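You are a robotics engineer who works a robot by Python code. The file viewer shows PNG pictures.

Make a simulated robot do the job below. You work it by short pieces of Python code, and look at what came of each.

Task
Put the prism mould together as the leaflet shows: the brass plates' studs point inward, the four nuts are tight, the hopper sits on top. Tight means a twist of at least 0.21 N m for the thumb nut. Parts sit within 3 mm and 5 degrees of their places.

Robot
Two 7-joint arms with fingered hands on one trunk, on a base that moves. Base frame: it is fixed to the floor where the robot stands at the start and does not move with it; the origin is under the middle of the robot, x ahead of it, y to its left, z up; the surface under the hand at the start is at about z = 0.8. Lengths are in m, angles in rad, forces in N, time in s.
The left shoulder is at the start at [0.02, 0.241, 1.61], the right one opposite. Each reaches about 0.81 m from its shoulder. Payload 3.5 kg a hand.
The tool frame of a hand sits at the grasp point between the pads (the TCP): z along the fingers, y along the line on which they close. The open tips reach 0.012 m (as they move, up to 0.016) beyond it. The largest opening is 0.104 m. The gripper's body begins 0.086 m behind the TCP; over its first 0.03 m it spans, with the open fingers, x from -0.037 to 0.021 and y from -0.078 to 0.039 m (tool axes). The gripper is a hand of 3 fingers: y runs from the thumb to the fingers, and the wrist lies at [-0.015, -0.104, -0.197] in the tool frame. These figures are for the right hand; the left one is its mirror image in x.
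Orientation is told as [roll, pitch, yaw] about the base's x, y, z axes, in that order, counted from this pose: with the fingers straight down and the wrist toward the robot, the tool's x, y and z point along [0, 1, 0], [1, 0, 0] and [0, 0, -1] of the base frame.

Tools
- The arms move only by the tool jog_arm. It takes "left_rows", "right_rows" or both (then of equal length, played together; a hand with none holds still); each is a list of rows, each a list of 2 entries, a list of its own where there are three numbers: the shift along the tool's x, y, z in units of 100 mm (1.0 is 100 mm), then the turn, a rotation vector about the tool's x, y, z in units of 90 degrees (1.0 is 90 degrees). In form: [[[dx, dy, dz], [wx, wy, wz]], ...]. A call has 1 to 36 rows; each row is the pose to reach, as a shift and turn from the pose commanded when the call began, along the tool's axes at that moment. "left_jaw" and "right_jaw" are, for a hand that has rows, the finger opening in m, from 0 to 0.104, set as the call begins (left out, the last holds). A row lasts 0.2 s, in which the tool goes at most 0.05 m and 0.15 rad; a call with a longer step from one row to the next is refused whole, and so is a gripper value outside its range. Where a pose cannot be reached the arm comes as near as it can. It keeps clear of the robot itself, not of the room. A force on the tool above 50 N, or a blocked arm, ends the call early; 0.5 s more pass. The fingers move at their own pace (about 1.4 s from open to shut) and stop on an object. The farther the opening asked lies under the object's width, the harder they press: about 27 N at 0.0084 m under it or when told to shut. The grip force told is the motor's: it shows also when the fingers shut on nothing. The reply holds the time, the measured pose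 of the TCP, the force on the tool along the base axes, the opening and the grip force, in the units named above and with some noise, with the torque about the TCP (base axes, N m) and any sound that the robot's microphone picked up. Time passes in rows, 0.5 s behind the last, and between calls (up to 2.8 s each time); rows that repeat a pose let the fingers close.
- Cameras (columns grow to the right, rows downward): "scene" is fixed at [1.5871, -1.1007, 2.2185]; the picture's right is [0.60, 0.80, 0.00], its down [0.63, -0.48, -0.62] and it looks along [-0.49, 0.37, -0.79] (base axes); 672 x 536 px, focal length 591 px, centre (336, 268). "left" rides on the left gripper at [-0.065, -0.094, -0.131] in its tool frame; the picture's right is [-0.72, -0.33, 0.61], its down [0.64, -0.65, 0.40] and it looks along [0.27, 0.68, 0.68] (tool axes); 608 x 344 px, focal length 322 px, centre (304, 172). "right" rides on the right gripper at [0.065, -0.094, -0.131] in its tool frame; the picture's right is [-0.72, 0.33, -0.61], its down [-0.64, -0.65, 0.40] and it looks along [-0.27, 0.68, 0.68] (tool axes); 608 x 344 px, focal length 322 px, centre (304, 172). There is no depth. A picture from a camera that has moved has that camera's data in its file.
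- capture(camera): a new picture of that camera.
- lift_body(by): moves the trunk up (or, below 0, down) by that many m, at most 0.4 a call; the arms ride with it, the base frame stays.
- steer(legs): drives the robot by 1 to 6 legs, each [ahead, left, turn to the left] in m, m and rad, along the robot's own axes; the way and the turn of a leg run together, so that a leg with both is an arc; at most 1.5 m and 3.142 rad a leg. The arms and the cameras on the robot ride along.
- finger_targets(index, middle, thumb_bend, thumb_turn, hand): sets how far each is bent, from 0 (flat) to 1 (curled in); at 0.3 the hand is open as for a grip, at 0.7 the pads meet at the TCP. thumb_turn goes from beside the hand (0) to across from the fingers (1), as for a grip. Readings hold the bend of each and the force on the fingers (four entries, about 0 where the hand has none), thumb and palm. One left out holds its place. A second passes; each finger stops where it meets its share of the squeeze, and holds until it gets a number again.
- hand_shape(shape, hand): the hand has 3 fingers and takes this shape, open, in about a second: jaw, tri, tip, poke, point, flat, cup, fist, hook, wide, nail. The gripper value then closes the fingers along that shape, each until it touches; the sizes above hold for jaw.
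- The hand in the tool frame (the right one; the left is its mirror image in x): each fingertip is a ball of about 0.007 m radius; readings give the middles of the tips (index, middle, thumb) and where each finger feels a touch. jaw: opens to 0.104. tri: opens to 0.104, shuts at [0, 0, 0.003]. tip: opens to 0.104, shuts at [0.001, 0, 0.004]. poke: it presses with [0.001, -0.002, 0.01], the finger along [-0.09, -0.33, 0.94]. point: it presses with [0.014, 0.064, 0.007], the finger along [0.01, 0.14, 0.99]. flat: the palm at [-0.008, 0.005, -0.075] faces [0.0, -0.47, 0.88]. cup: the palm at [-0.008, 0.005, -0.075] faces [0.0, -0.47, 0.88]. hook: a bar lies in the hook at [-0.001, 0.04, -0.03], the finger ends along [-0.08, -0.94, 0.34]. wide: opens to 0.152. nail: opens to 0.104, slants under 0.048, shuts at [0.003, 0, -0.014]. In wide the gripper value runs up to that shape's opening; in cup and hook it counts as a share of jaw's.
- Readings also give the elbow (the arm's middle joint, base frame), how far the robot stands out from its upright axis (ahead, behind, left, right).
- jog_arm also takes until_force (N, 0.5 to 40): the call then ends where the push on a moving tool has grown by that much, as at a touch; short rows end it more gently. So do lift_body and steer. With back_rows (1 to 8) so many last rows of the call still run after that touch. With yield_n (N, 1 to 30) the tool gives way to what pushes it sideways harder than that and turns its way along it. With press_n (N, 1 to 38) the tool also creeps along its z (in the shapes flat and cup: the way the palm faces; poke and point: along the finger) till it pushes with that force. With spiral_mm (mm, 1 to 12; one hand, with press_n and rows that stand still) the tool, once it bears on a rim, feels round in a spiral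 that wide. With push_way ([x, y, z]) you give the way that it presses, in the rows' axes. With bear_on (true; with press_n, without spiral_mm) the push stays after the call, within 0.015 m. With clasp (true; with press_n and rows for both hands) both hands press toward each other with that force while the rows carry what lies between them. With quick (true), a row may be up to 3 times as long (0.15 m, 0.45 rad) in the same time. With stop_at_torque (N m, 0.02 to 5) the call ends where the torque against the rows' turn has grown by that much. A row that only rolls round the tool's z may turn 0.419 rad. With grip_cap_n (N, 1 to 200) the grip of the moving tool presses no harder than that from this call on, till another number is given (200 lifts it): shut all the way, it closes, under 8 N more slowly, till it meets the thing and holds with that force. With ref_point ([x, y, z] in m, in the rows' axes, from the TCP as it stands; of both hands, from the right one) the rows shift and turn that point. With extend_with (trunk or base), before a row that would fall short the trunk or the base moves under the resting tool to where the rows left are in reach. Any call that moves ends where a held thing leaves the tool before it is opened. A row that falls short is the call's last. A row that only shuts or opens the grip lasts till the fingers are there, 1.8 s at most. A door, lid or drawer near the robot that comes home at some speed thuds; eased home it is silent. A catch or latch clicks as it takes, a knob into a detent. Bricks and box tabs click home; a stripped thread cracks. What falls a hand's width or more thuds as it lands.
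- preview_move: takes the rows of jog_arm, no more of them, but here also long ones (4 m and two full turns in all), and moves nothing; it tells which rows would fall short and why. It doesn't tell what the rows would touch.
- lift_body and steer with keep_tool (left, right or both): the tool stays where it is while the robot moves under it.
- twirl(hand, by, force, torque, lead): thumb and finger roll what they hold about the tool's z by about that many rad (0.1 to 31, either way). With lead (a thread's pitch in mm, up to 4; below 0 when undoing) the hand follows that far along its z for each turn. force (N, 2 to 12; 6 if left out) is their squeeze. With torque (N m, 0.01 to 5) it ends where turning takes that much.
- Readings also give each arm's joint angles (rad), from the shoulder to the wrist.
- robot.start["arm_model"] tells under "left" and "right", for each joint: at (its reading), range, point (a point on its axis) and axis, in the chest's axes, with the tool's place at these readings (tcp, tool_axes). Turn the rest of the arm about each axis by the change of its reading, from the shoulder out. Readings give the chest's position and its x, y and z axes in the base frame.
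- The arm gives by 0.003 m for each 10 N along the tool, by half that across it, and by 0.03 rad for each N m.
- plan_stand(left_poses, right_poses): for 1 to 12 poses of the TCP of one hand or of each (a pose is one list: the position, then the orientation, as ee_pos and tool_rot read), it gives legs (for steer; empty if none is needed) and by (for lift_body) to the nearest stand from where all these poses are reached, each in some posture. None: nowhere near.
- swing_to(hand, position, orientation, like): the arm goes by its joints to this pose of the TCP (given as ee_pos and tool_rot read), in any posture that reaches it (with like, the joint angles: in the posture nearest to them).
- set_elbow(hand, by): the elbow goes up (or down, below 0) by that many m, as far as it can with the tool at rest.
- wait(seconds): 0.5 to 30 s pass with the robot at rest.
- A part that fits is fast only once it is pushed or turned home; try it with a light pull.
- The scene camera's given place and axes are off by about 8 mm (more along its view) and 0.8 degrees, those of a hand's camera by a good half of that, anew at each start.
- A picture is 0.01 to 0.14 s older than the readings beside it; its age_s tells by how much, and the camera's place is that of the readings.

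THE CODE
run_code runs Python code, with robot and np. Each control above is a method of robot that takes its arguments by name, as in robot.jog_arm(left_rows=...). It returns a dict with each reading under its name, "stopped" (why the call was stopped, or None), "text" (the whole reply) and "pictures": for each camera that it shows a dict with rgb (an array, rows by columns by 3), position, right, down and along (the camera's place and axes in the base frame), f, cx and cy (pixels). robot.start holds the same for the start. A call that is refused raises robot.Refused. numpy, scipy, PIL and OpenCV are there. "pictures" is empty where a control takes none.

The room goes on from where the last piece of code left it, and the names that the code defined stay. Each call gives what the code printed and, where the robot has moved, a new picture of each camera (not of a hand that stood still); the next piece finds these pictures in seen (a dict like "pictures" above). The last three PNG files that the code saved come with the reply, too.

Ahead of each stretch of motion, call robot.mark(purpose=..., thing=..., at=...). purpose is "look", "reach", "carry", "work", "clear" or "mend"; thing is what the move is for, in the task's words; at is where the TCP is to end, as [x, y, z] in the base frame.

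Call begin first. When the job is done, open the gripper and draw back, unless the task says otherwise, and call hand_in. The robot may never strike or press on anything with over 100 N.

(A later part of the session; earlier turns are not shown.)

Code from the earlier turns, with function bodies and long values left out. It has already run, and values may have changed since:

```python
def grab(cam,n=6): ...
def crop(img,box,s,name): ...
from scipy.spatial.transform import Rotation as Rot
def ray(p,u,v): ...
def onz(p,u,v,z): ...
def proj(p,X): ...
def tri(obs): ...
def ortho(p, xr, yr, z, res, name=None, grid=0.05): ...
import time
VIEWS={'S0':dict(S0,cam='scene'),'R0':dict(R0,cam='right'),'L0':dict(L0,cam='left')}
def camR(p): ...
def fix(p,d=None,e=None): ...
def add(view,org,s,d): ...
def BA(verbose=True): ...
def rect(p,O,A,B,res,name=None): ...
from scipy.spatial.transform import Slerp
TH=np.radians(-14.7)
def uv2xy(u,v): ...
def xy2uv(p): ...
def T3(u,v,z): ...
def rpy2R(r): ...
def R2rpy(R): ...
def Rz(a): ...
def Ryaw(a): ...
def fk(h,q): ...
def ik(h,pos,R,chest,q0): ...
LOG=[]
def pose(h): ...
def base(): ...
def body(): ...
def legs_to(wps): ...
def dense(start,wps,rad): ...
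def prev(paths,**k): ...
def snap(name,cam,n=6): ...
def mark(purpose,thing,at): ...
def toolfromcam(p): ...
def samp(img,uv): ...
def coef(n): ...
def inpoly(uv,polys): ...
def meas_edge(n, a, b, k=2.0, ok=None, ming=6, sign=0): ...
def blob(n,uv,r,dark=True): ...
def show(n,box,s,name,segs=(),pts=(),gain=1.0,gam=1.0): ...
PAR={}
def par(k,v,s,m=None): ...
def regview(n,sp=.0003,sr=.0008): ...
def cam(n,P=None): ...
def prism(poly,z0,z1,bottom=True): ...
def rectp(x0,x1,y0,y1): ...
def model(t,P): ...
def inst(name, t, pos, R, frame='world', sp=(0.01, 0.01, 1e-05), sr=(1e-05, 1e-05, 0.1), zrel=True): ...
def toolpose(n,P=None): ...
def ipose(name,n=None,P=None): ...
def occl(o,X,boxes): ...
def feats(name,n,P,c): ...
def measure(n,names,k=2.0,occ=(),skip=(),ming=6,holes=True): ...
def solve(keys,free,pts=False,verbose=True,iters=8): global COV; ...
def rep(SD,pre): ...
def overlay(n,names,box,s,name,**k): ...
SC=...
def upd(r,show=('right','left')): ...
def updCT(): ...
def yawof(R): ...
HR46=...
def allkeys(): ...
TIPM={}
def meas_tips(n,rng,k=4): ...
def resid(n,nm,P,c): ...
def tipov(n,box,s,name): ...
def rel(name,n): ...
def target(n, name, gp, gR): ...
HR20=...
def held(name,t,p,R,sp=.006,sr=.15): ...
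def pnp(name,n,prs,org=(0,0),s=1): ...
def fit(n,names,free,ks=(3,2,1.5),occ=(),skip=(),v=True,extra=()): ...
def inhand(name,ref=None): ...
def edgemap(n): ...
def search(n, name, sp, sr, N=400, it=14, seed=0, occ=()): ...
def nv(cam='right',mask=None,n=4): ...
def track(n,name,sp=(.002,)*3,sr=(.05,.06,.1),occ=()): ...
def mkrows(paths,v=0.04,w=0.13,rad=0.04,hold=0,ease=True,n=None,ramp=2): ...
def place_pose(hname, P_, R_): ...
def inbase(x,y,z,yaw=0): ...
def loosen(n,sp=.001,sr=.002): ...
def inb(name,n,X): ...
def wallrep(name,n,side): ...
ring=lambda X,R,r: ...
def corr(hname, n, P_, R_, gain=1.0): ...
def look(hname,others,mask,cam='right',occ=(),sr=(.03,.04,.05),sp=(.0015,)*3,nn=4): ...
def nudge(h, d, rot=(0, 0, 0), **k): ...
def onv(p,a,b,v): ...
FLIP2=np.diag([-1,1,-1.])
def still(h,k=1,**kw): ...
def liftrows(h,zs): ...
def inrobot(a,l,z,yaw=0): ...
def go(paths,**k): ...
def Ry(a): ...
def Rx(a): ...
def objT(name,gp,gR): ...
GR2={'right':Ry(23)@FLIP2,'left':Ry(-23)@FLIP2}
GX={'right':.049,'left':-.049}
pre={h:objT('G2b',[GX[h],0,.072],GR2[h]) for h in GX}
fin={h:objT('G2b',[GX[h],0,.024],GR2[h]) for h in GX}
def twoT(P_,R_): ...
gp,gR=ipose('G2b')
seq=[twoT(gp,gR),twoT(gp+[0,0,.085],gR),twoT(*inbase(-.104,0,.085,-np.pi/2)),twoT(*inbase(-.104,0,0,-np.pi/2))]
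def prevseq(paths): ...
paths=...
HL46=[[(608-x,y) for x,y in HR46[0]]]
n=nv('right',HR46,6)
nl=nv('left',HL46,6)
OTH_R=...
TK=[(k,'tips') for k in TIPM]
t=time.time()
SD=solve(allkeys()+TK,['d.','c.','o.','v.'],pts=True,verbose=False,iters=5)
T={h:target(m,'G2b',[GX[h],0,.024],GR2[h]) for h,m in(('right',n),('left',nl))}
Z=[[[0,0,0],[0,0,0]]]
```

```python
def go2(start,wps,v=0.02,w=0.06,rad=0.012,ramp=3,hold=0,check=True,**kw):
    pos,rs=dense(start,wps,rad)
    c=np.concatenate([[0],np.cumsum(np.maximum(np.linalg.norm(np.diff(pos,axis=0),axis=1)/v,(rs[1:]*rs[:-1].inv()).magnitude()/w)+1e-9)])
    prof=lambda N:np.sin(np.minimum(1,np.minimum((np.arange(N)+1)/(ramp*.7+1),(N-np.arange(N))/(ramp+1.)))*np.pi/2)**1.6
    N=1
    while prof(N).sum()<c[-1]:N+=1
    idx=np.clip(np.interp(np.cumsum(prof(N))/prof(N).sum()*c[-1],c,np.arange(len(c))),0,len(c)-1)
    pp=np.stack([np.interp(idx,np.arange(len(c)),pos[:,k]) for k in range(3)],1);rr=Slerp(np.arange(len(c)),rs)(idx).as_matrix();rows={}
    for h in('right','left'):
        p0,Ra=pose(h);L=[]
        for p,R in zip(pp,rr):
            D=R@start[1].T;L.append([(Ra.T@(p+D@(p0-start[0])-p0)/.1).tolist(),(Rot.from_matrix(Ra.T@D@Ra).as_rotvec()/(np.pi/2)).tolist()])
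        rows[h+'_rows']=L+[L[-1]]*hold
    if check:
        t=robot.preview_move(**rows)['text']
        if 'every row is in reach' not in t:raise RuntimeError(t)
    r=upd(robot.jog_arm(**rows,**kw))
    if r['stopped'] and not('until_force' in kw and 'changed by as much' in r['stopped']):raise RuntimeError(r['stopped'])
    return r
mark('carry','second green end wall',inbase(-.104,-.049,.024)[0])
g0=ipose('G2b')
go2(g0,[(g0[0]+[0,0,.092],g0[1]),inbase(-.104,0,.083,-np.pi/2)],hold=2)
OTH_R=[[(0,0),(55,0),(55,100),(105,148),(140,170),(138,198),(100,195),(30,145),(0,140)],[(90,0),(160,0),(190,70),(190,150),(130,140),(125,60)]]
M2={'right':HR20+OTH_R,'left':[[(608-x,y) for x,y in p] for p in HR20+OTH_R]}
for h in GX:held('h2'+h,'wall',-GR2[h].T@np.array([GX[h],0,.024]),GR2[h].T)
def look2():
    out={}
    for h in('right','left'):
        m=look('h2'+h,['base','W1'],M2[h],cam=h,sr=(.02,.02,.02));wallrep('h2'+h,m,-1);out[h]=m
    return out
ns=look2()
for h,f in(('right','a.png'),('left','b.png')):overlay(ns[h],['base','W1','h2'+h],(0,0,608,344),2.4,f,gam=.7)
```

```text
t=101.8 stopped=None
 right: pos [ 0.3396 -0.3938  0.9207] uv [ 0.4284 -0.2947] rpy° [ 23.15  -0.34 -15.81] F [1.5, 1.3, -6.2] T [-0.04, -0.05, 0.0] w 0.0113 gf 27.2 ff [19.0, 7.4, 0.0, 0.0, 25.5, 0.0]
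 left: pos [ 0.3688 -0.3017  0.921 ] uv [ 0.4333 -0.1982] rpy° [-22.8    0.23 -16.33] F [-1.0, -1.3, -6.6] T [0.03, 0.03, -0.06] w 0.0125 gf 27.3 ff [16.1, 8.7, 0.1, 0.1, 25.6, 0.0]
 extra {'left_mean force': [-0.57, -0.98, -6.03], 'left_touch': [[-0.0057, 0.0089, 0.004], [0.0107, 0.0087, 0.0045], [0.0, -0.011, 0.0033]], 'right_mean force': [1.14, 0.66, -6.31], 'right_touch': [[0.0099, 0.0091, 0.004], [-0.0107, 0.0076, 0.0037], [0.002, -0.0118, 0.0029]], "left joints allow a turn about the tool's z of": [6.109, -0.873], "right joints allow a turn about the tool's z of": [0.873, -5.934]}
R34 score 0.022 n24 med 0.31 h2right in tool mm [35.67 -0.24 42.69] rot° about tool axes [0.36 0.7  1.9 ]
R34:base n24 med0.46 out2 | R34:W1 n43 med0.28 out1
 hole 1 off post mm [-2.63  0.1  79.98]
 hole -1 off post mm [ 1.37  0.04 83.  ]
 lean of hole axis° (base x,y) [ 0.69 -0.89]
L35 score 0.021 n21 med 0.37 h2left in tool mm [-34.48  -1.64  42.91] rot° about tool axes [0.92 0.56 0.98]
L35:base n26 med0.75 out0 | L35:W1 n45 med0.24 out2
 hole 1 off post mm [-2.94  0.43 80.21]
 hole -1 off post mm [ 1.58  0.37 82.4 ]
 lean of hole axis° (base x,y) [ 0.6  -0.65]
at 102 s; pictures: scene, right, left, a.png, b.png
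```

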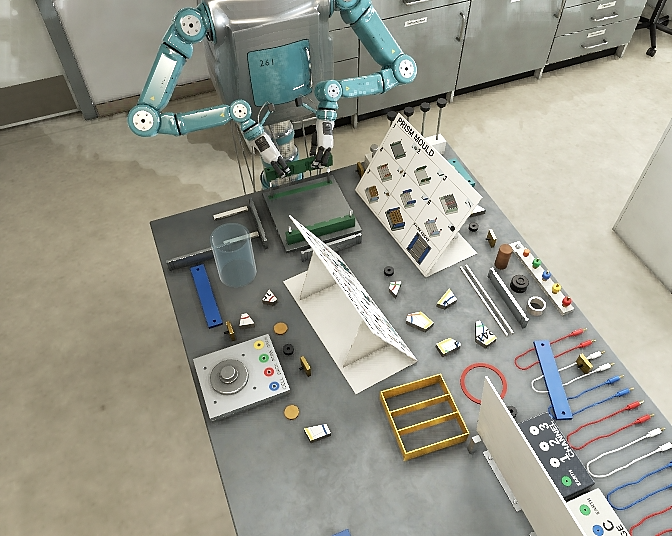

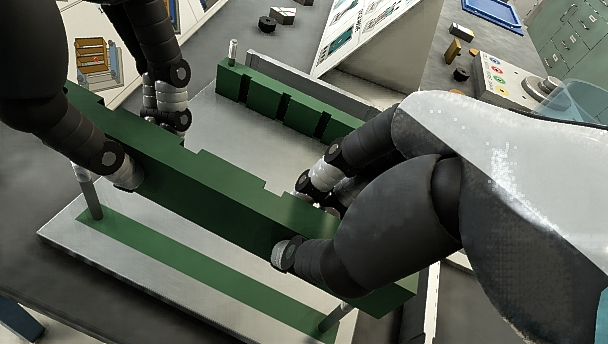

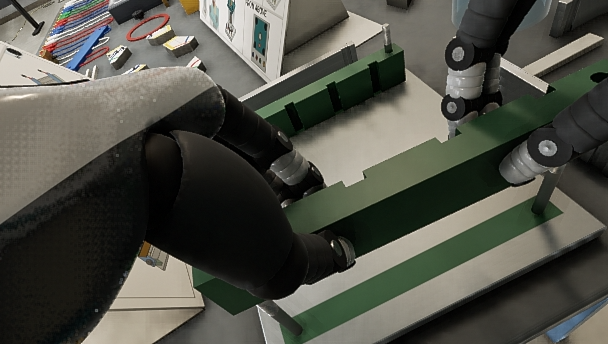

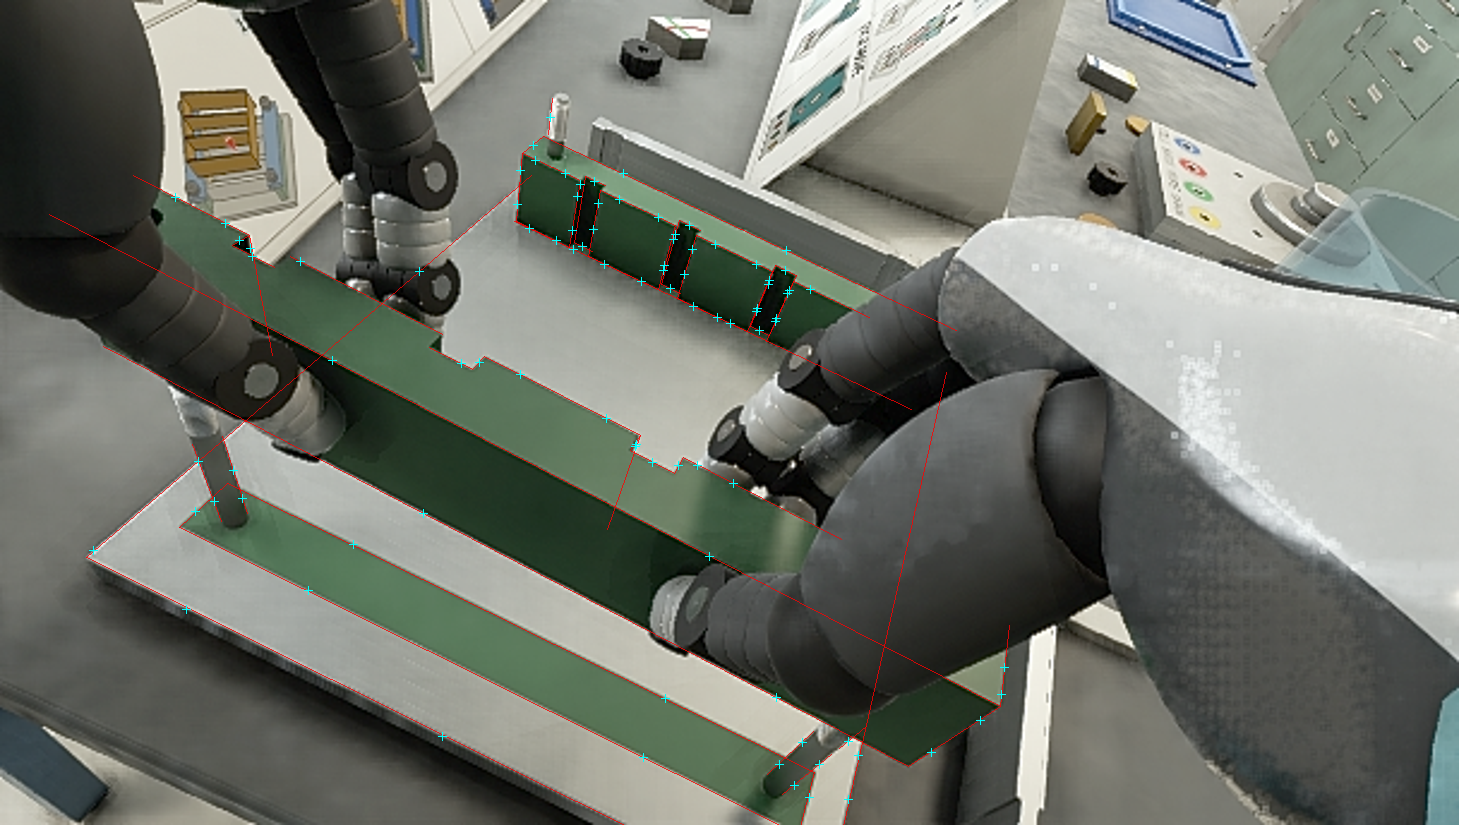

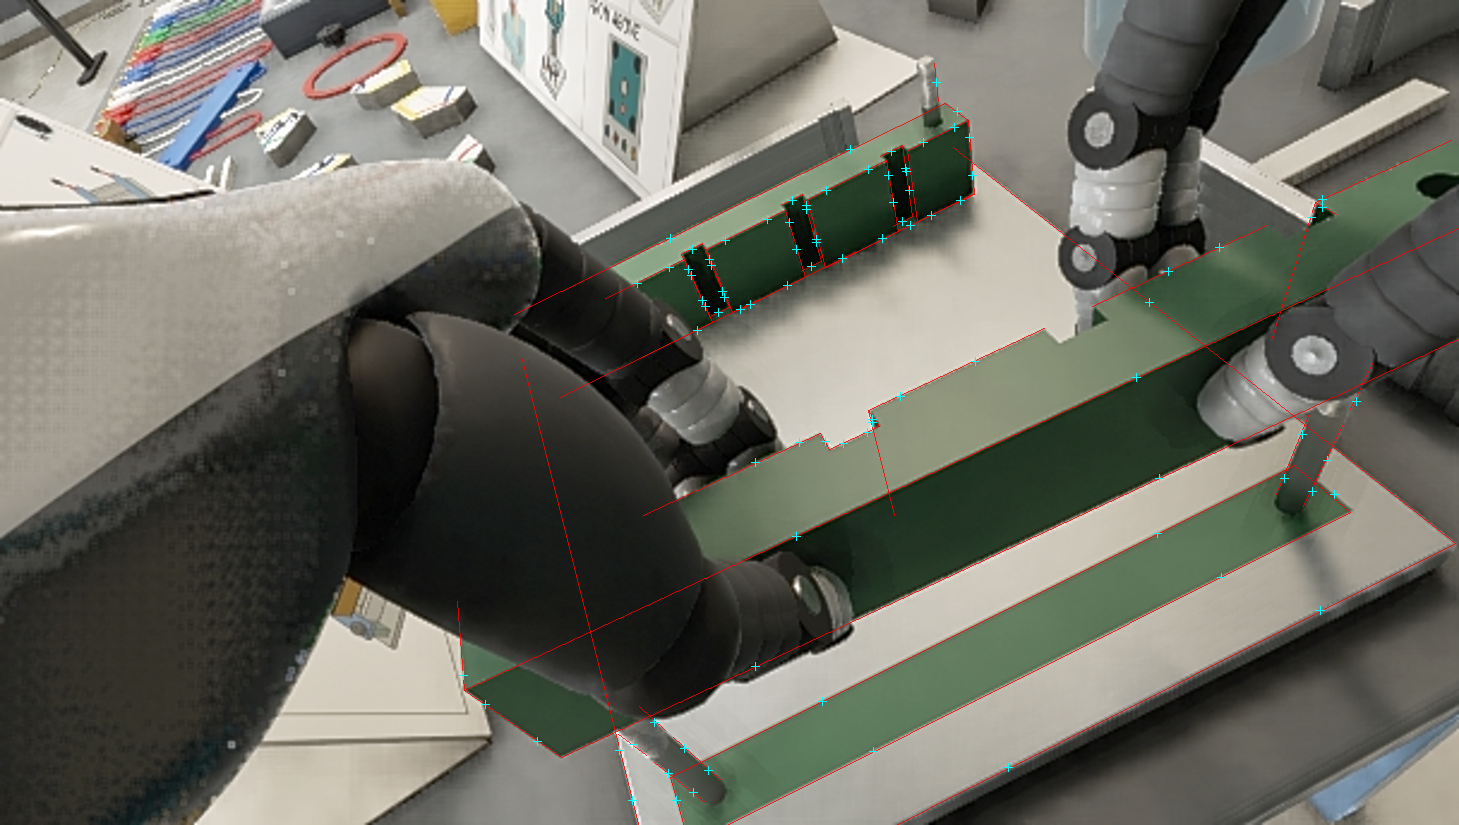

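```python
def avgpose(L):return np.mean([p for p,R in L],0),Rot.from_matrix([R for p,R in L]).mean().as_matrix()
def wall2():return avgpose([ipose('h2'+h,ns[h]) for h in ns])
mark('work','second green end wall',inbase(-.104,-.049,.024)[0])
go2(wall2(),[inbase(-.104,0,.0735,-np.pi/2)],v=0.003,w=.01,ramp=2,hold=2)
ns=look2()
```

```text
t=103.8 stopped=None
 right: pos [ 0.3406 -0.3956  0.9132] uv [ 0.4298 -0.2962] rpy° [ 22.17  -0.69 -14.95] F [0.7, -0.8, -7.4] T [-0.05, -0.01, -0.04] w 0.0113 gf 27.1 ff [20.0, 7.7, 0.0, 0.1, 26.3, 0.0]
 left: pos [ 0.3688 -0.3007  0.9133] uv [ 0.433  -0.1973] rpy° [-23.72  -0.46 -15.07] F [-1.4, 1.2, -6.3] T [0.0, -0.03, -0.07] w 0.0125 gf 27.3 ff [15.5, 8.6, 0.0, 0.1, 25.6, 0.0]
 extra {'left_mean force': [-0.86, 1.01, -6.51], 'left_touch': [[-0.0056, 0.0088, 0.0039], [0.0116, 0.0088, 0.0045], [-0.0006, -0.0107, 0.0032]], 'right_mean force': [0.57, -0.89, -6.06], 'right_touch': [[0.0072, 0.0088, 0.0043], [-0.011, 0.008, 0.0044], [0.0028, -0.0108, 0.0033]], "left joints allow a turn about the tool's z of": [6.109, -0.873], "right joints allow a turn about the tool's z of": [1.396, -5.934]}
R36 score 0.022 n22 med 0.51 h2right in tool mm [35.95  0.22 44.21] rot° about tool axes [ 0.55 -0.2   2.45]
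R36:base n24 med0.86 out2 | R36:W1 n43 med0.26 out0
 hole 1 off post mm [-1.31  0.09 74.19]
 hole -1 off post mm [ 1.9   0.04 70.98]
 lean of hole axis° (base x,y) [0.71 0.92]
L37 score 0.021 n22 med 0.46 h2left in tool mm [-34.36  -2.22  42.91] rot° about tool axes [1.8  0.62 0.95]
L37:base n26 med0.60 out1 | L37:W1 n43 med0.22 out2
 hole 1 off post mm [-1.44  0.86 74.67]
 hole -1 off post mm [-0.22  0.86 73.92]
 lean of hole axis° (base x,y) [0.65 0.21]
at 104 s; pictures: scene, right, left
```

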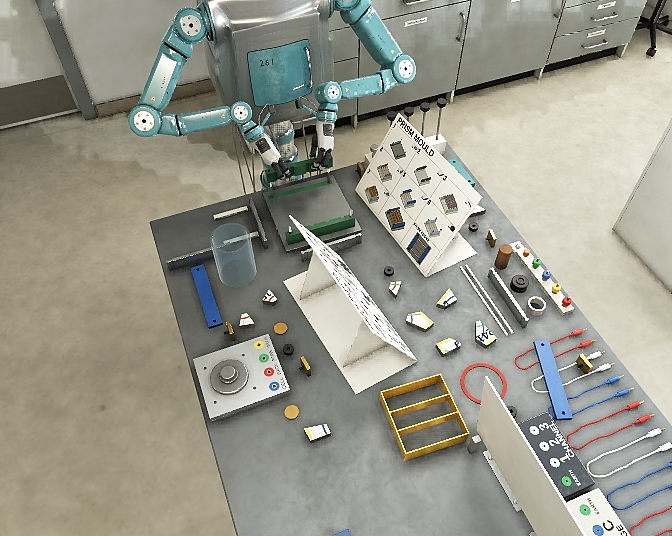

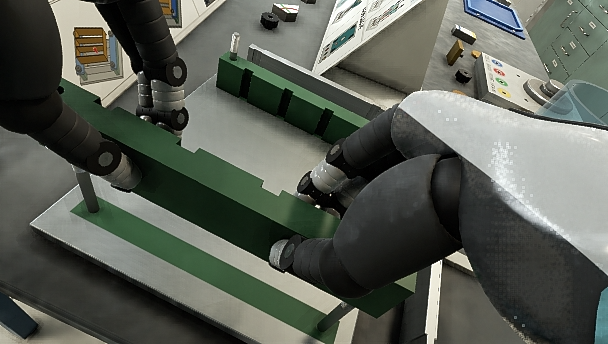

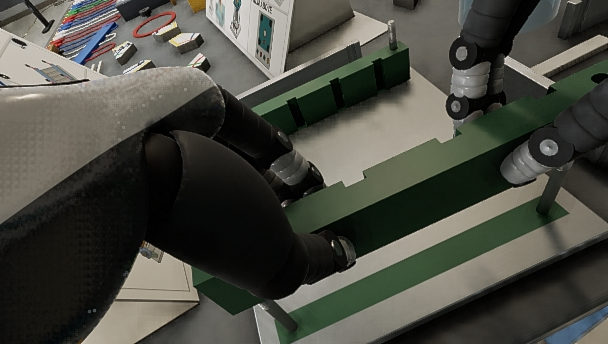

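```python
def joint2(name,t,P0,ns,others):
    bp,bR=ipose('base');inst(name,t,bR.T@(P0[0]-bp),bR.T@P0[1],frame='base',sp=(.005,)*3,sr=(.05,)*3)
    for k in(3,2,1.5):
        for m in ns.values():measure(m,[name],k)
        SD=solve([(m,o) for m in ns.values() for o in [name]+others],[f'o.{name}.']+[f'v.{m}.' for m in ns.values()],verbose=k<2)
    return SD
SD=joint2('J2','wall',wall2(),ns,['base','W1']);wallrep('J2',ns['right'],-1);rep(SD,['o.'])
overlay(ns['right'],['J2'],(0,50,450,344),3,'a.png',gam=.6)
```

```text
R36:J2 n24 med0.30 out0 | R36:base n24 med0.64 out2 | R36:W1 n43 med0.27 out0 | L37:J2 n22 med0.49 out0 | L37:base n26 med0.55 out1 | L37:W1 n43 med0.27 out2
 hole 1 off post mm [-1.31  0.68 74.37]
 hole -1 off post mm [-0.4   0.68 74.07]
 lean of hole axis° (base x,y) [0.65 0.08]
o.J2.0=-0.20±0.10, o.J2.3=0.38±2.05, o.J2.1=-0.60±0.09, o.J2.4=8.44±1.79, o.J2.2=0.78±0.14, o.J2.5=6.71±1.24
at 104 s; pictures: a.png
```

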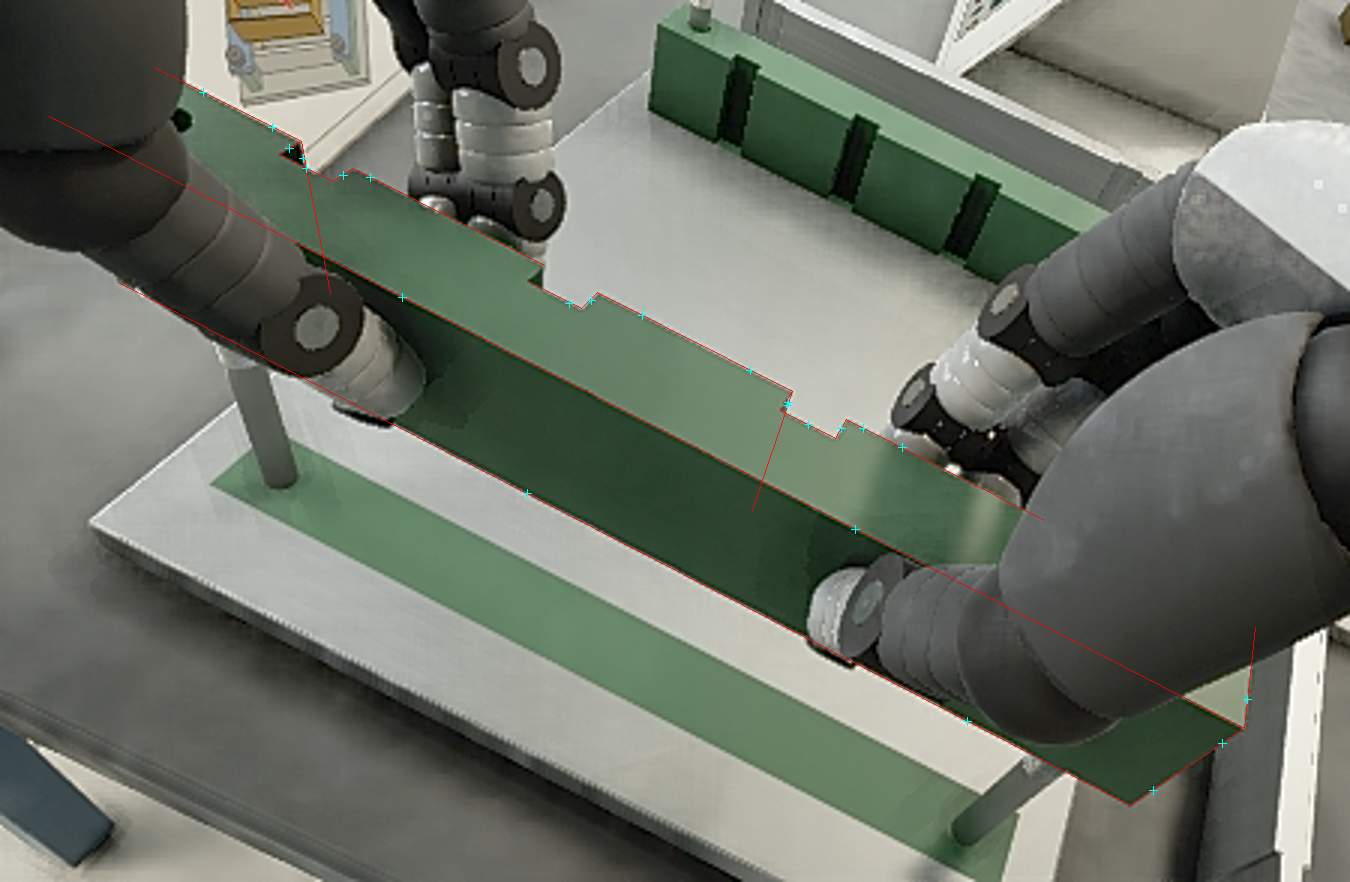

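```python
go2(ipose('J2'),[inbase(-.104,0,.0725,-np.pi/2),inbase(-.104,0,.060,-np.pi/2)],v=0.002,w=.005,rad=.001,ramp=2,until_force=4)
ns={h:look(None,['base','W1'],M2[h],cam=h,occ=['h2'+h]) for h in('right','left')}
SD=joint2('J2','wall',wall2(),ns,['base','W1']);wallrep('J2',ns['right'],-1)
```

```text
t=105.7 stopped=stopped in row 7 (right hand): the force on the tool changed by as much as was asked; the commanded pose now lies on the row's line, as far along as the tool got
 right: pos [ 0.3432 -0.3967  0.9105] uv [ 0.4326 -0.2966] rpy° [ 22.52  -1.6  -15.24] F [2.1, 1.6, -5.1] T [0.0, -0.08, 0.02] w 0.0114 gf 27.3 ff [18.4, 8.3, 0.0, 0.1, 25.5, 0.0]
 left: pos [ 0.3686 -0.3024  0.9091] uv [ 0.4333 -0.199 ] rpy° [-23.38  -1.09 -14.78] F [-2.9, -1.0, -5.5] T [-0.02, 0.02, -0.13] w 0.0128 gf 26.6 ff [16.0, 8.3, 0.1, 0.0, 25.3, 0.1]
 extra {'left_touch': [[-0.0063, 0.0093, 0.0041], [0.0114, 0.0089, 0.0033], [-0.0007, -0.0112, 0.0026]], 'right_touch': [[0.008, 0.009, 0.0041], [-0.0101, 0.0091, 0.004], [-0.0006, -0.0113, 0.0028]], "left joints allow a turn about the tool's z of": [6.109, -0.873], "right joints allow a turn about the tool's z of": [1.571, -5.934], 'stopped in row 7 (right hand)': "the force on the tool changed by as much as was asked; the commanded pose now lies on the row's line, as far along as the tool got"}
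R38:base n25 med0.71 out2 | R38:W1 n43 med0.24 out1
L39:base n28 med0.83 out0 | L39:W1 n44 med0.29 out2
R38:J2 n24 med0.34 out0 | R38:base n25 med0.44 out2 | R38:W1 n43 med0.24 out1 | L39:J2 n22 med0.59 out0 | L39:base n28 med0.90 out2 | L39:W1 n44 med0.29 out2
 hole 1 off post mm [ 3.69 -1.51 70.61]
 hole -1 off post mm [-0.57 -1.55 69.93]
 lean of hole axis° (base x,y) [-0.56  0.19]
at 106 s; pictures: scene, left
```

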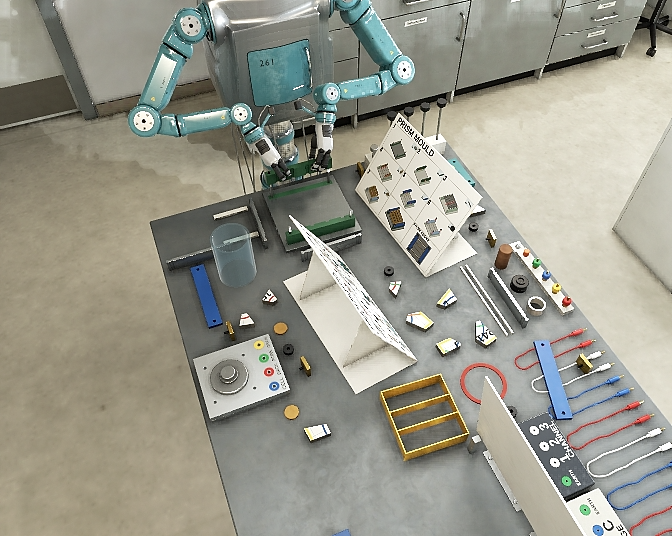

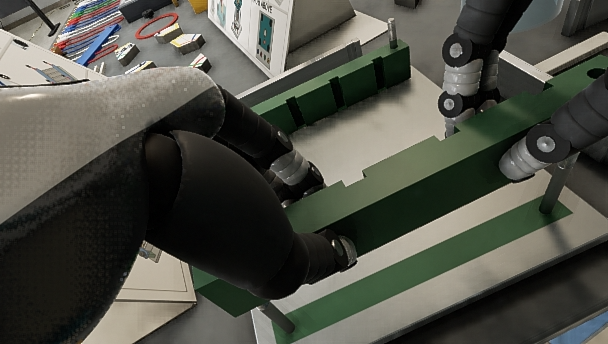

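```python
def lk2():
    global ns
    ns={h:look(None,['base','W1'],M2[h],cam=h,occ=['h2'+h]) for h in('right','left')}
    for h in ns:track(ns[h],'h2'+h,(.001,)*3,(.02,)*3)
    joint2('J2','wall',wall2(),ns,['base','W1']);wallrep('J2',ns['right'],-1)
go2(ipose('J2'),[inbase(-.104,0,.0690,-np.pi/2)],v=0.0005,w=.004,ramp=1,hold=1,check=False)
lk2()
```

```text
t=107.4 stopped=None
 right: pos [ 0.3409 -0.393   0.9092] uv [ 0.4295 -0.2936] rpy° [ 22.69  -0.92 -15.99] F [3.5, 1.2, -6.1] T [0.02, -0.06, -0.05] w 0.0114 gf 27.1 ff [19.1, 8.1, 0.0, 0.1, 24.0, 0.0]
 left: pos [ 0.3672 -0.2995  0.9077] uv [ 0.4312 -0.1965] rpy° [-23.32  -0.63 -15.87] F [-2.4, -3.5, -6.3] T [0.02, 0.03, -0.1] w 0.0128 gf 27.1 ff [16.0, 7.9, 0.0, 0.0, 25.0, 0.0]
 extra {'left_touch': [[-0.006, 0.0077, 0.0044], [0.011, 0.0078, 0.0027], [-0.0013, -0.0121, 0.0034]], 'right_touch': [[0.0072, 0.009, 0.004], [-0.0096, 0.0093, 0.0043], [0.0006, -0.0112, 0.0037]], "left joints allow a turn about the tool's z of": [6.109, -1.571], "right joints allow a turn about the tool's z of": [1.396, -5.934]}
R40:base n23 med0.60 out2 | R40:W1 n44 med0.32 out1
L41:base n27 med0.60 out1 | L41:W1 n43 med0.24 out2
R40 score 0.022 n23 med 0.33 h2right in tool mm [35.23 -1.26 43.52] rot° about tool axes [1.02 0.3  0.73]
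L41 score 0.021 n22 med 0.55 h2left in tool mm [-35.05  -1.38  42.93] rot° about tool axes [1.15 0.3  0.09]
R40:J2 n23 med0.36 out0 | R40:base n23 med0.43 out2 | R40:W1 n44 med0.32 out1 | L41:J2 n22 med0.51 out0 | L41:base n27 med0.64 out1 | L41:W1 n43 med0.25 out2
 hole 1 off post mm [-0.7   0.59 68.62]
 hole -1 off post mm [-0.47  0.59 68.48]
 lean of hole axis° (base x,y) [0.34 0.04]
at 107 s; pictures: scene
```

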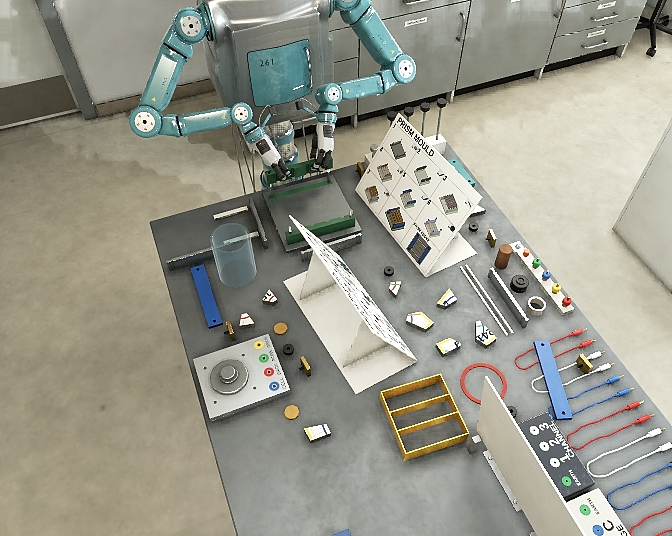

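```python
j=ipose('J2');go2(j,[(inbase(-.104,0,-.005)[0],j[1])],v=0.005,w=.005,ramp=3,until_force=8)
lk2()
```

```text
t=109.4 stopped=stopped in row 7 (right hand): the force on the tool changed by as much as was asked; the commanded pose now lies on the row's line, as far along as the tool got
 right: pos [ 0.3398 -0.3939  0.889 ] uv [ 0.4286 -0.2948] rpy° [ 22.63  -0.8  -15.93] F [4.0, 1.6, -6.2] T [-0.04, -0.07, 0.06] w 0.012 gf 26.7 ff [18.7, 7.9, 0.1, 0.0, 23.2, 0.0]
 left: pos [ 0.3687 -0.3011  0.8847] uv [ 0.433  -0.1977] rpy° [-23.43  -0.63 -15.93] F [-2.5, -0.6, -5.8] T [-0.01, -0.01, -0.12] w 0.0129 gf 26.7 ff [16.2, 8.1, 0.0, 0.0, 25.7, 0.0]
 extra {'left_touch': [[-0.0057, 0.0074, 0.003], [0.011, 0.0079, 0.0037], [-0.0009, -0.0119, 0.0034]], 'right_touch': [[0.0037, 0.0087, 0.0036], [-0.0105, 0.009, 0.0046], [0.0012, -0.0121, 0.0032]], "left joints allow a turn about the tool's z of": [5.934, -1.047], "right joints allow a turn about the tool's z of": [1.047, -5.934], 'stopped in row 7 (right hand)': "the force on the tool changed by as much as was asked; the commanded pose now lies on the row's line, as far along as the tool got"}
R42:base n24 med0.71 out2 | R42:W1 n45 med0.30 out1
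L43:base n26 med0.67 out0 | L43:W1 n44 med0.36 out0
R42 score 0.022 n24 med 0.33 h2right in tool mm [33.93 -0.95 44.54] rot° about tool axes [ 0.81 -1.05  0.6 ]
L43 score 0.021 n23 med 0.52 h2left in tool mm [-35.84  -1.48  42.2 ] rot° about tool axes [ 1.03 -1.12  0.14]
R42:J2 n24 med0.30 out0 | R42:base n24 med0.51 out2 | R42:W1 n45 med0.30 out2 | L43:J2 n23 med0.54 out0 | L43:base n26 med0.61 out2 | L43:W1 n44 med0.38 out0
 hole 1 off post mm [-0.56 -0.29 49.  ]
 hole -1 off post mm [-0.37 -0.36 43.75]
 lean of hole axis° (base x,y) [0.1  1.52]
at 109 s; pictures: scene, right, left
```

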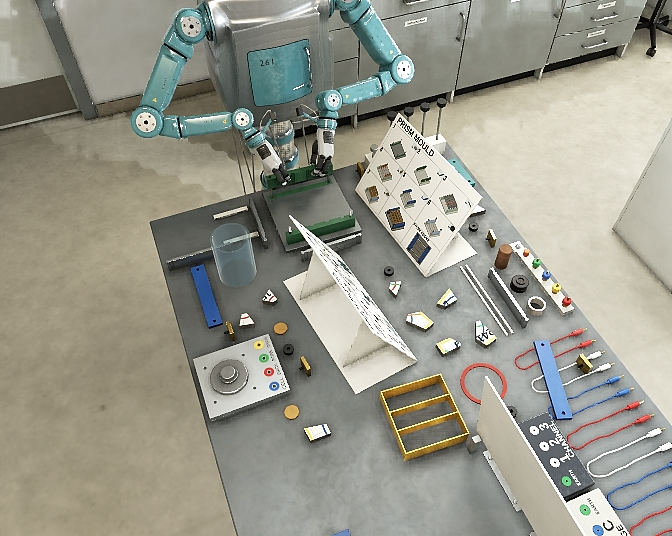

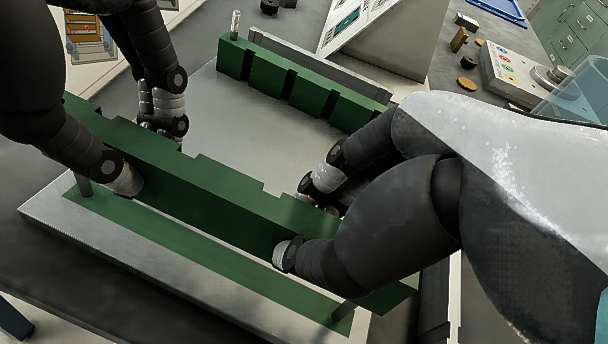

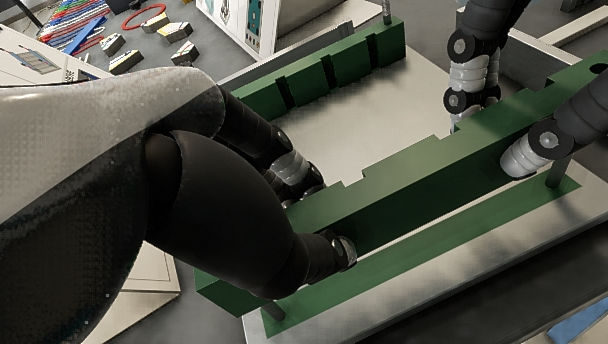

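```python
pr,Rr=pose('right');pl,Rl=pose('left')
r=go({'right':[(pr+[0,0,-.0045],Rr),(pr+[0,0,-.052],Rr)],'left':[(pl+[0,0,-.0018],Rl),(pl+[0,0,-.0493],Rl)]},v=0.003,ramp=2,until_force=12,check=True) if False else None
rows={}
N=19;zz=np.concatenate([[.0,.001,.003],np.linspace(.006,.048,N-3)])
dz=np.array([.0014,.0027]+[.0027]*(N-2))
rows['right_rows']=liftrows('right',-(zz+dz));rows['left_rows']=liftrows('left',-zz)
print(robot.preview_move(**rows)['text'].split('\n')[0])
r=upd(robot.jog_arm(**rows,until_force=12))
lk2()
```

```text
every row is in reach
t=113.6 stopped=None
 right: pos [ 0.3397 -0.3962  0.8411] uv [ 0.4291 -0.297 ] rpy° [ 22.69  -0.92 -15.99] F [0.9, -2.4, -0.1] T [-0.02, -0.05, -0.03] w 0.0118 gf 27.1 ff [20.4, 7.4, 0.0, 0.0, 25.4, 0.1]
 left: pos [ 0.3691 -0.3012  0.8392] uv [ 0.4335 -0.1977] rpy° [-23.43  -0.86 -16.27] F [-1.1, -0.7, 0.7] T [-0.01, 0.03, -0.03] w 0.0121 gf 27.1 ff [16.3, 8.9, 0.0, 0.1, 26.7, 0.0]
 extra {'left_touch': [[-0.0072, 0.0086, 0.0043], [0.0106, 0.0082, 0.003], [-0.0011, -0.0117, 0.003]], 'right_touch': [[0.0087, 0.0085, 0.004], [-0.0096, 0.0085, 0.0036], [0.0027, -0.0112, 0.0027]], "left joints allow a turn about the tool's z of": [5.934, -1.396], "right joints allow a turn about the tool's z of": [1.92, -5.76]}
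R44:base n13 med0.67 out2 | R44:W1 n52 med0.23 out2
L45:base n15 med0.91 out1 | L45:W1 n50 med0.43 out2
R44 score 0.022 n25 med 0.23 h2right in tool mm [35.85 -1.01 44.2 ] rot° about tool axes [0.69 0.37 0.67]
L45 score 0.021 n23 med 0.40 h2left in tool mm [-34.55  -1.66  43.16] rot° about tool axes [1.13 0.12 0.01]
R44:J2 n24 med0.32 out0 | R44:base n13 med0.91 out2 | R44:W1 n52 med0.27 out2 | L45:J2 n23 med0.33 out1 | L45:base n15 med1.04 out1 | L45:W1 n50 med0.42 out2
 hole 1 off post mm [-0.02 -0.26  0.59]
 hole -1 off post mm [ 0.66 -0.26  0.12]
 lean of hole axis° (base x,y) [0.16 0.14]
at 114 s; pictures: scene, right, left
```

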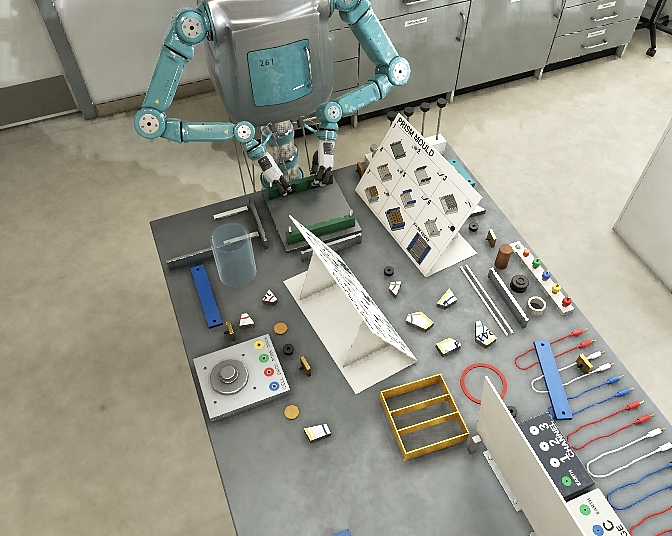

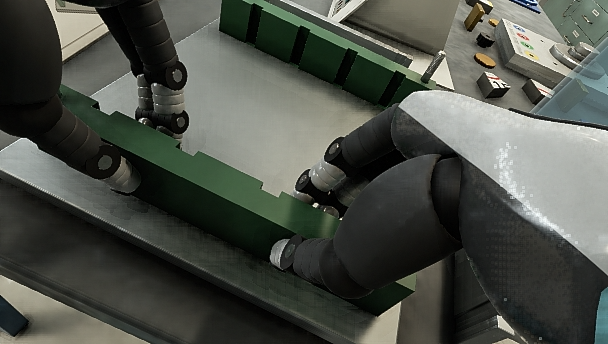

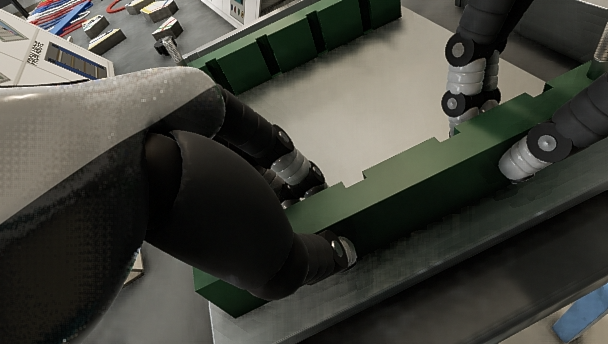

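```python
bp,bR=ipose('base');inst('W2','wall',[-.104,0,PAR['d.Hb']+.0003],Rz(-np.pi/2),frame='base',sp=(.0003,.0003,.0003),sr=(.002,.002,.003))
def ontool(n,other,px,x):
    o,d=ray(cam(n),*px);tp,tR=toolpose(other);o=tR.T@(o-tp);d=tR.T@d;return o+d*(x-o[0])/d[0]
print('left hand at 44 mm: thumb IP',ontool('R32','L33',(186/2.4,444/2.4),-.009),'index DIP',ontool('R32','L33',(465/2.4,260/2.4),-.014),'PIP',ontool('R32','L33',(448/2.4,153/2.4),-.017))
print('left hand on wall: thumb IP',ontool('R44','L45',(105,161),-.009),'index DIP',ontool('R44','L45',(180,122),-.014),'PIP',ontool('R44','L45',(177,76),-.017))
for r_ in LOG:
    if r_.get('right_finger_force',0)>20:print(r_['time_s'],r_['right_fingertips'][0],r_['right_fingertips'][1][0],r_['right_fingertips'][2][0],r_['right_finger forces'][:2],r_['right_bend'])
CAMLOG={'right':[],'left':[]}
for k,p in VIEWS.items():
    if 'tool' in p: tp,tR=p['tool'];CAMLOG[p['cam']].append((tR.T@(np.array(p['position'])-tp),tR.T@camR(p)))
updCT()
a,b=onz(cam('R22'),0,0,.84),None
d3=[onz(cam('L33'),735/2.4,104/2.4,.84),onz(cam('L35'),842/2.4,102/2.4,.84)];print(xy2uv(d3[0]),xy2uv(d3[1]),np.linalg.norm(d3[0]-d3[1]))
d=d3[0]-d3[1];inst('D3','div',[*((d3[0]+d3[1])/2)[:2],0],Rz(np.arctan2(d[1],d[0])))
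for m in('R22','L3','R0'):measure(m,['D3'],4,occ=['base']+(['W1'] if m=='R22' else []))
for k in(3,2,1.5):
    SD=solve([(m,'D3') for m in('R22','L3','R0')],['o.D3.'],verbose=k<2)
    for m in('R22','L3','R0'):measure(m,['D3'],k,occ=['base']+(['W1'] if m=='R22' else []))
for k in('D1','D2','D3','B1','U1'):print(k,xy2uv(ipose(k)[0]),np.degrees(yawof(ipose(k)[1])-TH).round(1))
print('base',xy2uv(bp),np.degrees(yawof(bR)-TH))
X=tri([(cam('L33'),912/2.4,66/2.4),(cam('R34'),748/2.4,188/2.4)]);print('leaflet2 near bottom',xy2uv(X[0]),X[0][2],X[1])
X=tri([(cam('S0'),140+598/4,150+262/4),(cam('R12'),485,87)]);print(X)
overlay('R22',['D3'],(0,0,320,160),4,'a.png',gam=.7)
```

```text
left hand at 44 mm: thumb IP [-0.009  -0.038  -0.0169] index DIP [-0.014   0.0379 -0.009 ] PIP [-0.017   0.0419 -0.0349]
left hand on wall: thumb IP [-0.009  -0.0241 -0.0166] index DIP [-0.014   0.0223 -0.0085] PIP [-0.017   0.03   -0.0329]
15.3 [0.0116, 0.0128, 0.004] -0.0099 0.0022 [20.6, 7.2] [0.65, 0.66, 0.64, 1.0]
19.1 [0.0085, 0.0112, 0.004] -0.0103 0.0011 [15.0, 9.9] [0.66, 0.64, 0.64, 1.0]
22.2 [0.0068, 0.0138, 0.0042] -0.0097 0.003 [16.5, 7.8] [0.65, 0.66, 0.64, 1.0]
22.7 [0.0068, 0.0138, 0.0042] -0.011 0.002 [16.3, 7.8] [0.65, 0.65, 0.64, 1.0]
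23.2 [0.0068, 0.0138, 0.0042] -0.011 0.002 [16.2, 8.1] [0.65, 0.65, 0.64, 1.0]
23.8 [0.0067, 0.0132, 0.0042] -0.011 0.0015 [16.0, 8.9] [0.65, 0.65, 0.64, 1.0]
24.3 [0.0067, 0.0132, 0.0042] -0.011 0.0015 [16.1, 8.9] [0.65, 0.65, 0.64, 1.0]
29.3 [0.0074, 0.0124, 0.0044] -0.011 0.0004 [15.0, 8.4] [0.66, 0.65, 0.64, 1.0]
32.0 [0.0074, 0.0124, 0.0044] -0.0094 0.0004 [15.6, 8.2] [0.66, 0.65, 0.64, 1.0]
33.5 [0.0074, 0.0124, 0.0044] -0.0094 0.0004 [15.5, 8.0] [0.66, 0.65, 0.64, 1.0]
34.9 [0.0074, 0.0124, 0.0044] -0.0102 0.0004 [16.5, 7.5] [0.66, 0.65, 0.64, 1.0]
35.8 [0.0074, 0.0124, 0.0044] -0.0102 0.0004 [16.5, 7.5] [0.66, 0.66, 0.64, 1.0]
37.1 [0.0064, 0.0135, 0.004] -0.0103 0.0018 [16.8, 6.9] [0.66, 0.66, 0.64, 1.0]
38.2 [0.0069, 0.0117, 0.0036] -0.0103 0.0018 [16.5, 7.3] [0.66, 0.66, 0.64, 1.0]
39.2 [0.0069, 0.0117, 0.0036] -0.01 0.0012 [15.4, 8.5] [0.66, 0.66, 0.64, 1.0]
40.7 [0.0069, 0.0117, 0.0036] -0.01 0.0012 [15.9, 7.9] [0.66, 0.66, 0.64, 1.0]
44.6 [0.0069, 0.0117, 0.0036] -0.0098 0.0012 [16.7, 8.4] [0.66, 0.66, 0.64, 1.0]
65.6 [0.008, 0.0124, 0.0043] -0.0111 0.0006 [17.4, 6.0] [0.65, 0.65, 0.63, 1.0]
68.9 [0.0037, 0.0123, 0.0048] -0.0111 0.0013 [17.4, 6.4] [0.65, 0.66, 0.64, 1.0]
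71.2 [0.0086, 0.0136, 0.0038] -0.0107 -0.0001 [15.6, 8.8] [0.65, 0.65, 0.64, 1.0]
82.3 [0.0086, 0.0136, 0.0038] -0.0114 0.0006 [17.3, 6.3] [0.65, 0.66, 0.64, 1.0]
86.8 [0.0014, 0.0131, 0.0049] -0.0106 0.0008 [18.6, 6.0] [0.65, 0.67, 0.64, 1.0]
90.4 [0.0045, -0.0058, -0.0005] -0.0105 -0.0046 [0.0, 0.0] [0.74, 0.68, 0.72, 1.0]
97.9 [0.0153, 0.0109, 0.004] -0.0112 0.0024 [21.9, 7.4] [0.65, 0.66, 0.63, 1.0]
101.8 [0.0084, 0.0135, 0.0037] -0.0105 0.0018 [19.0, 7.4] [0.65, 0.66, 0.63, 1.0]
103.8 [0.0069, 0.0106, 0.0039] -0.0108 0.0018 [20.0, 7.7] [0.66, 0.66, 0.63, 1.0]
105.7 [0.008, 0.013, 0.004] -0.0098 0.0001 [18.4, 8.3] [0.65, 0.65, 0.63, 1.0]
107.4 [0.008, 0.013, 0.004] -0.0098 0.0003 [19.1, 8.1] [0.65, 0.65, 0.63, 1.0]
109.4 [0.0035, 0.0124, 0.0035] -0.0105 0.0012 [18.7, 7.9] [0.65, 0.65, 0.63, 1.0]
113.6 [0.0087, 0.0132, 0.0042] -0.0109 0.0022 [20.4, 7.4] [0.66, 0.65, 0.63, 1.0]
CT [ 0.0646 -0.0941 -0.1312] [0.0007 0.001  0.0008] [0.0011 0.0014 0.0013] 50
[ 0.7084 -0.1481] [ 0.7098 -0.3406] 0.19248966846466067
R22:D3 n19 med0.39 out2 | L3:D3 n19 med0.45 out0 | R0:D3 n17 med0.70 out0
D1 [ 0.5249 -0.4232] -2.5
D2 [ 0.5912 -0.6283] -89.9
D3 [ 0.7082 -0.2449] 90.4
B1 [ 0.4239 -0.0276] 177.0
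U1 [ 0.7322 -0.6471] -0.0
base [ 0.5343 -0.2495] -1.6100562543084667
leaflet2 near bottom [ 0.6947 -0.2371] 0.8485649817411219 [array([3.354, 0.287]), array([-2.0976, -1.6963])]
(array([ 0.6642, -0.5226,  1.048 ]), [array([18.1841,  4.2665]), array([35.1202, 52.7302])])
at 114 s; pictures: a.png
```

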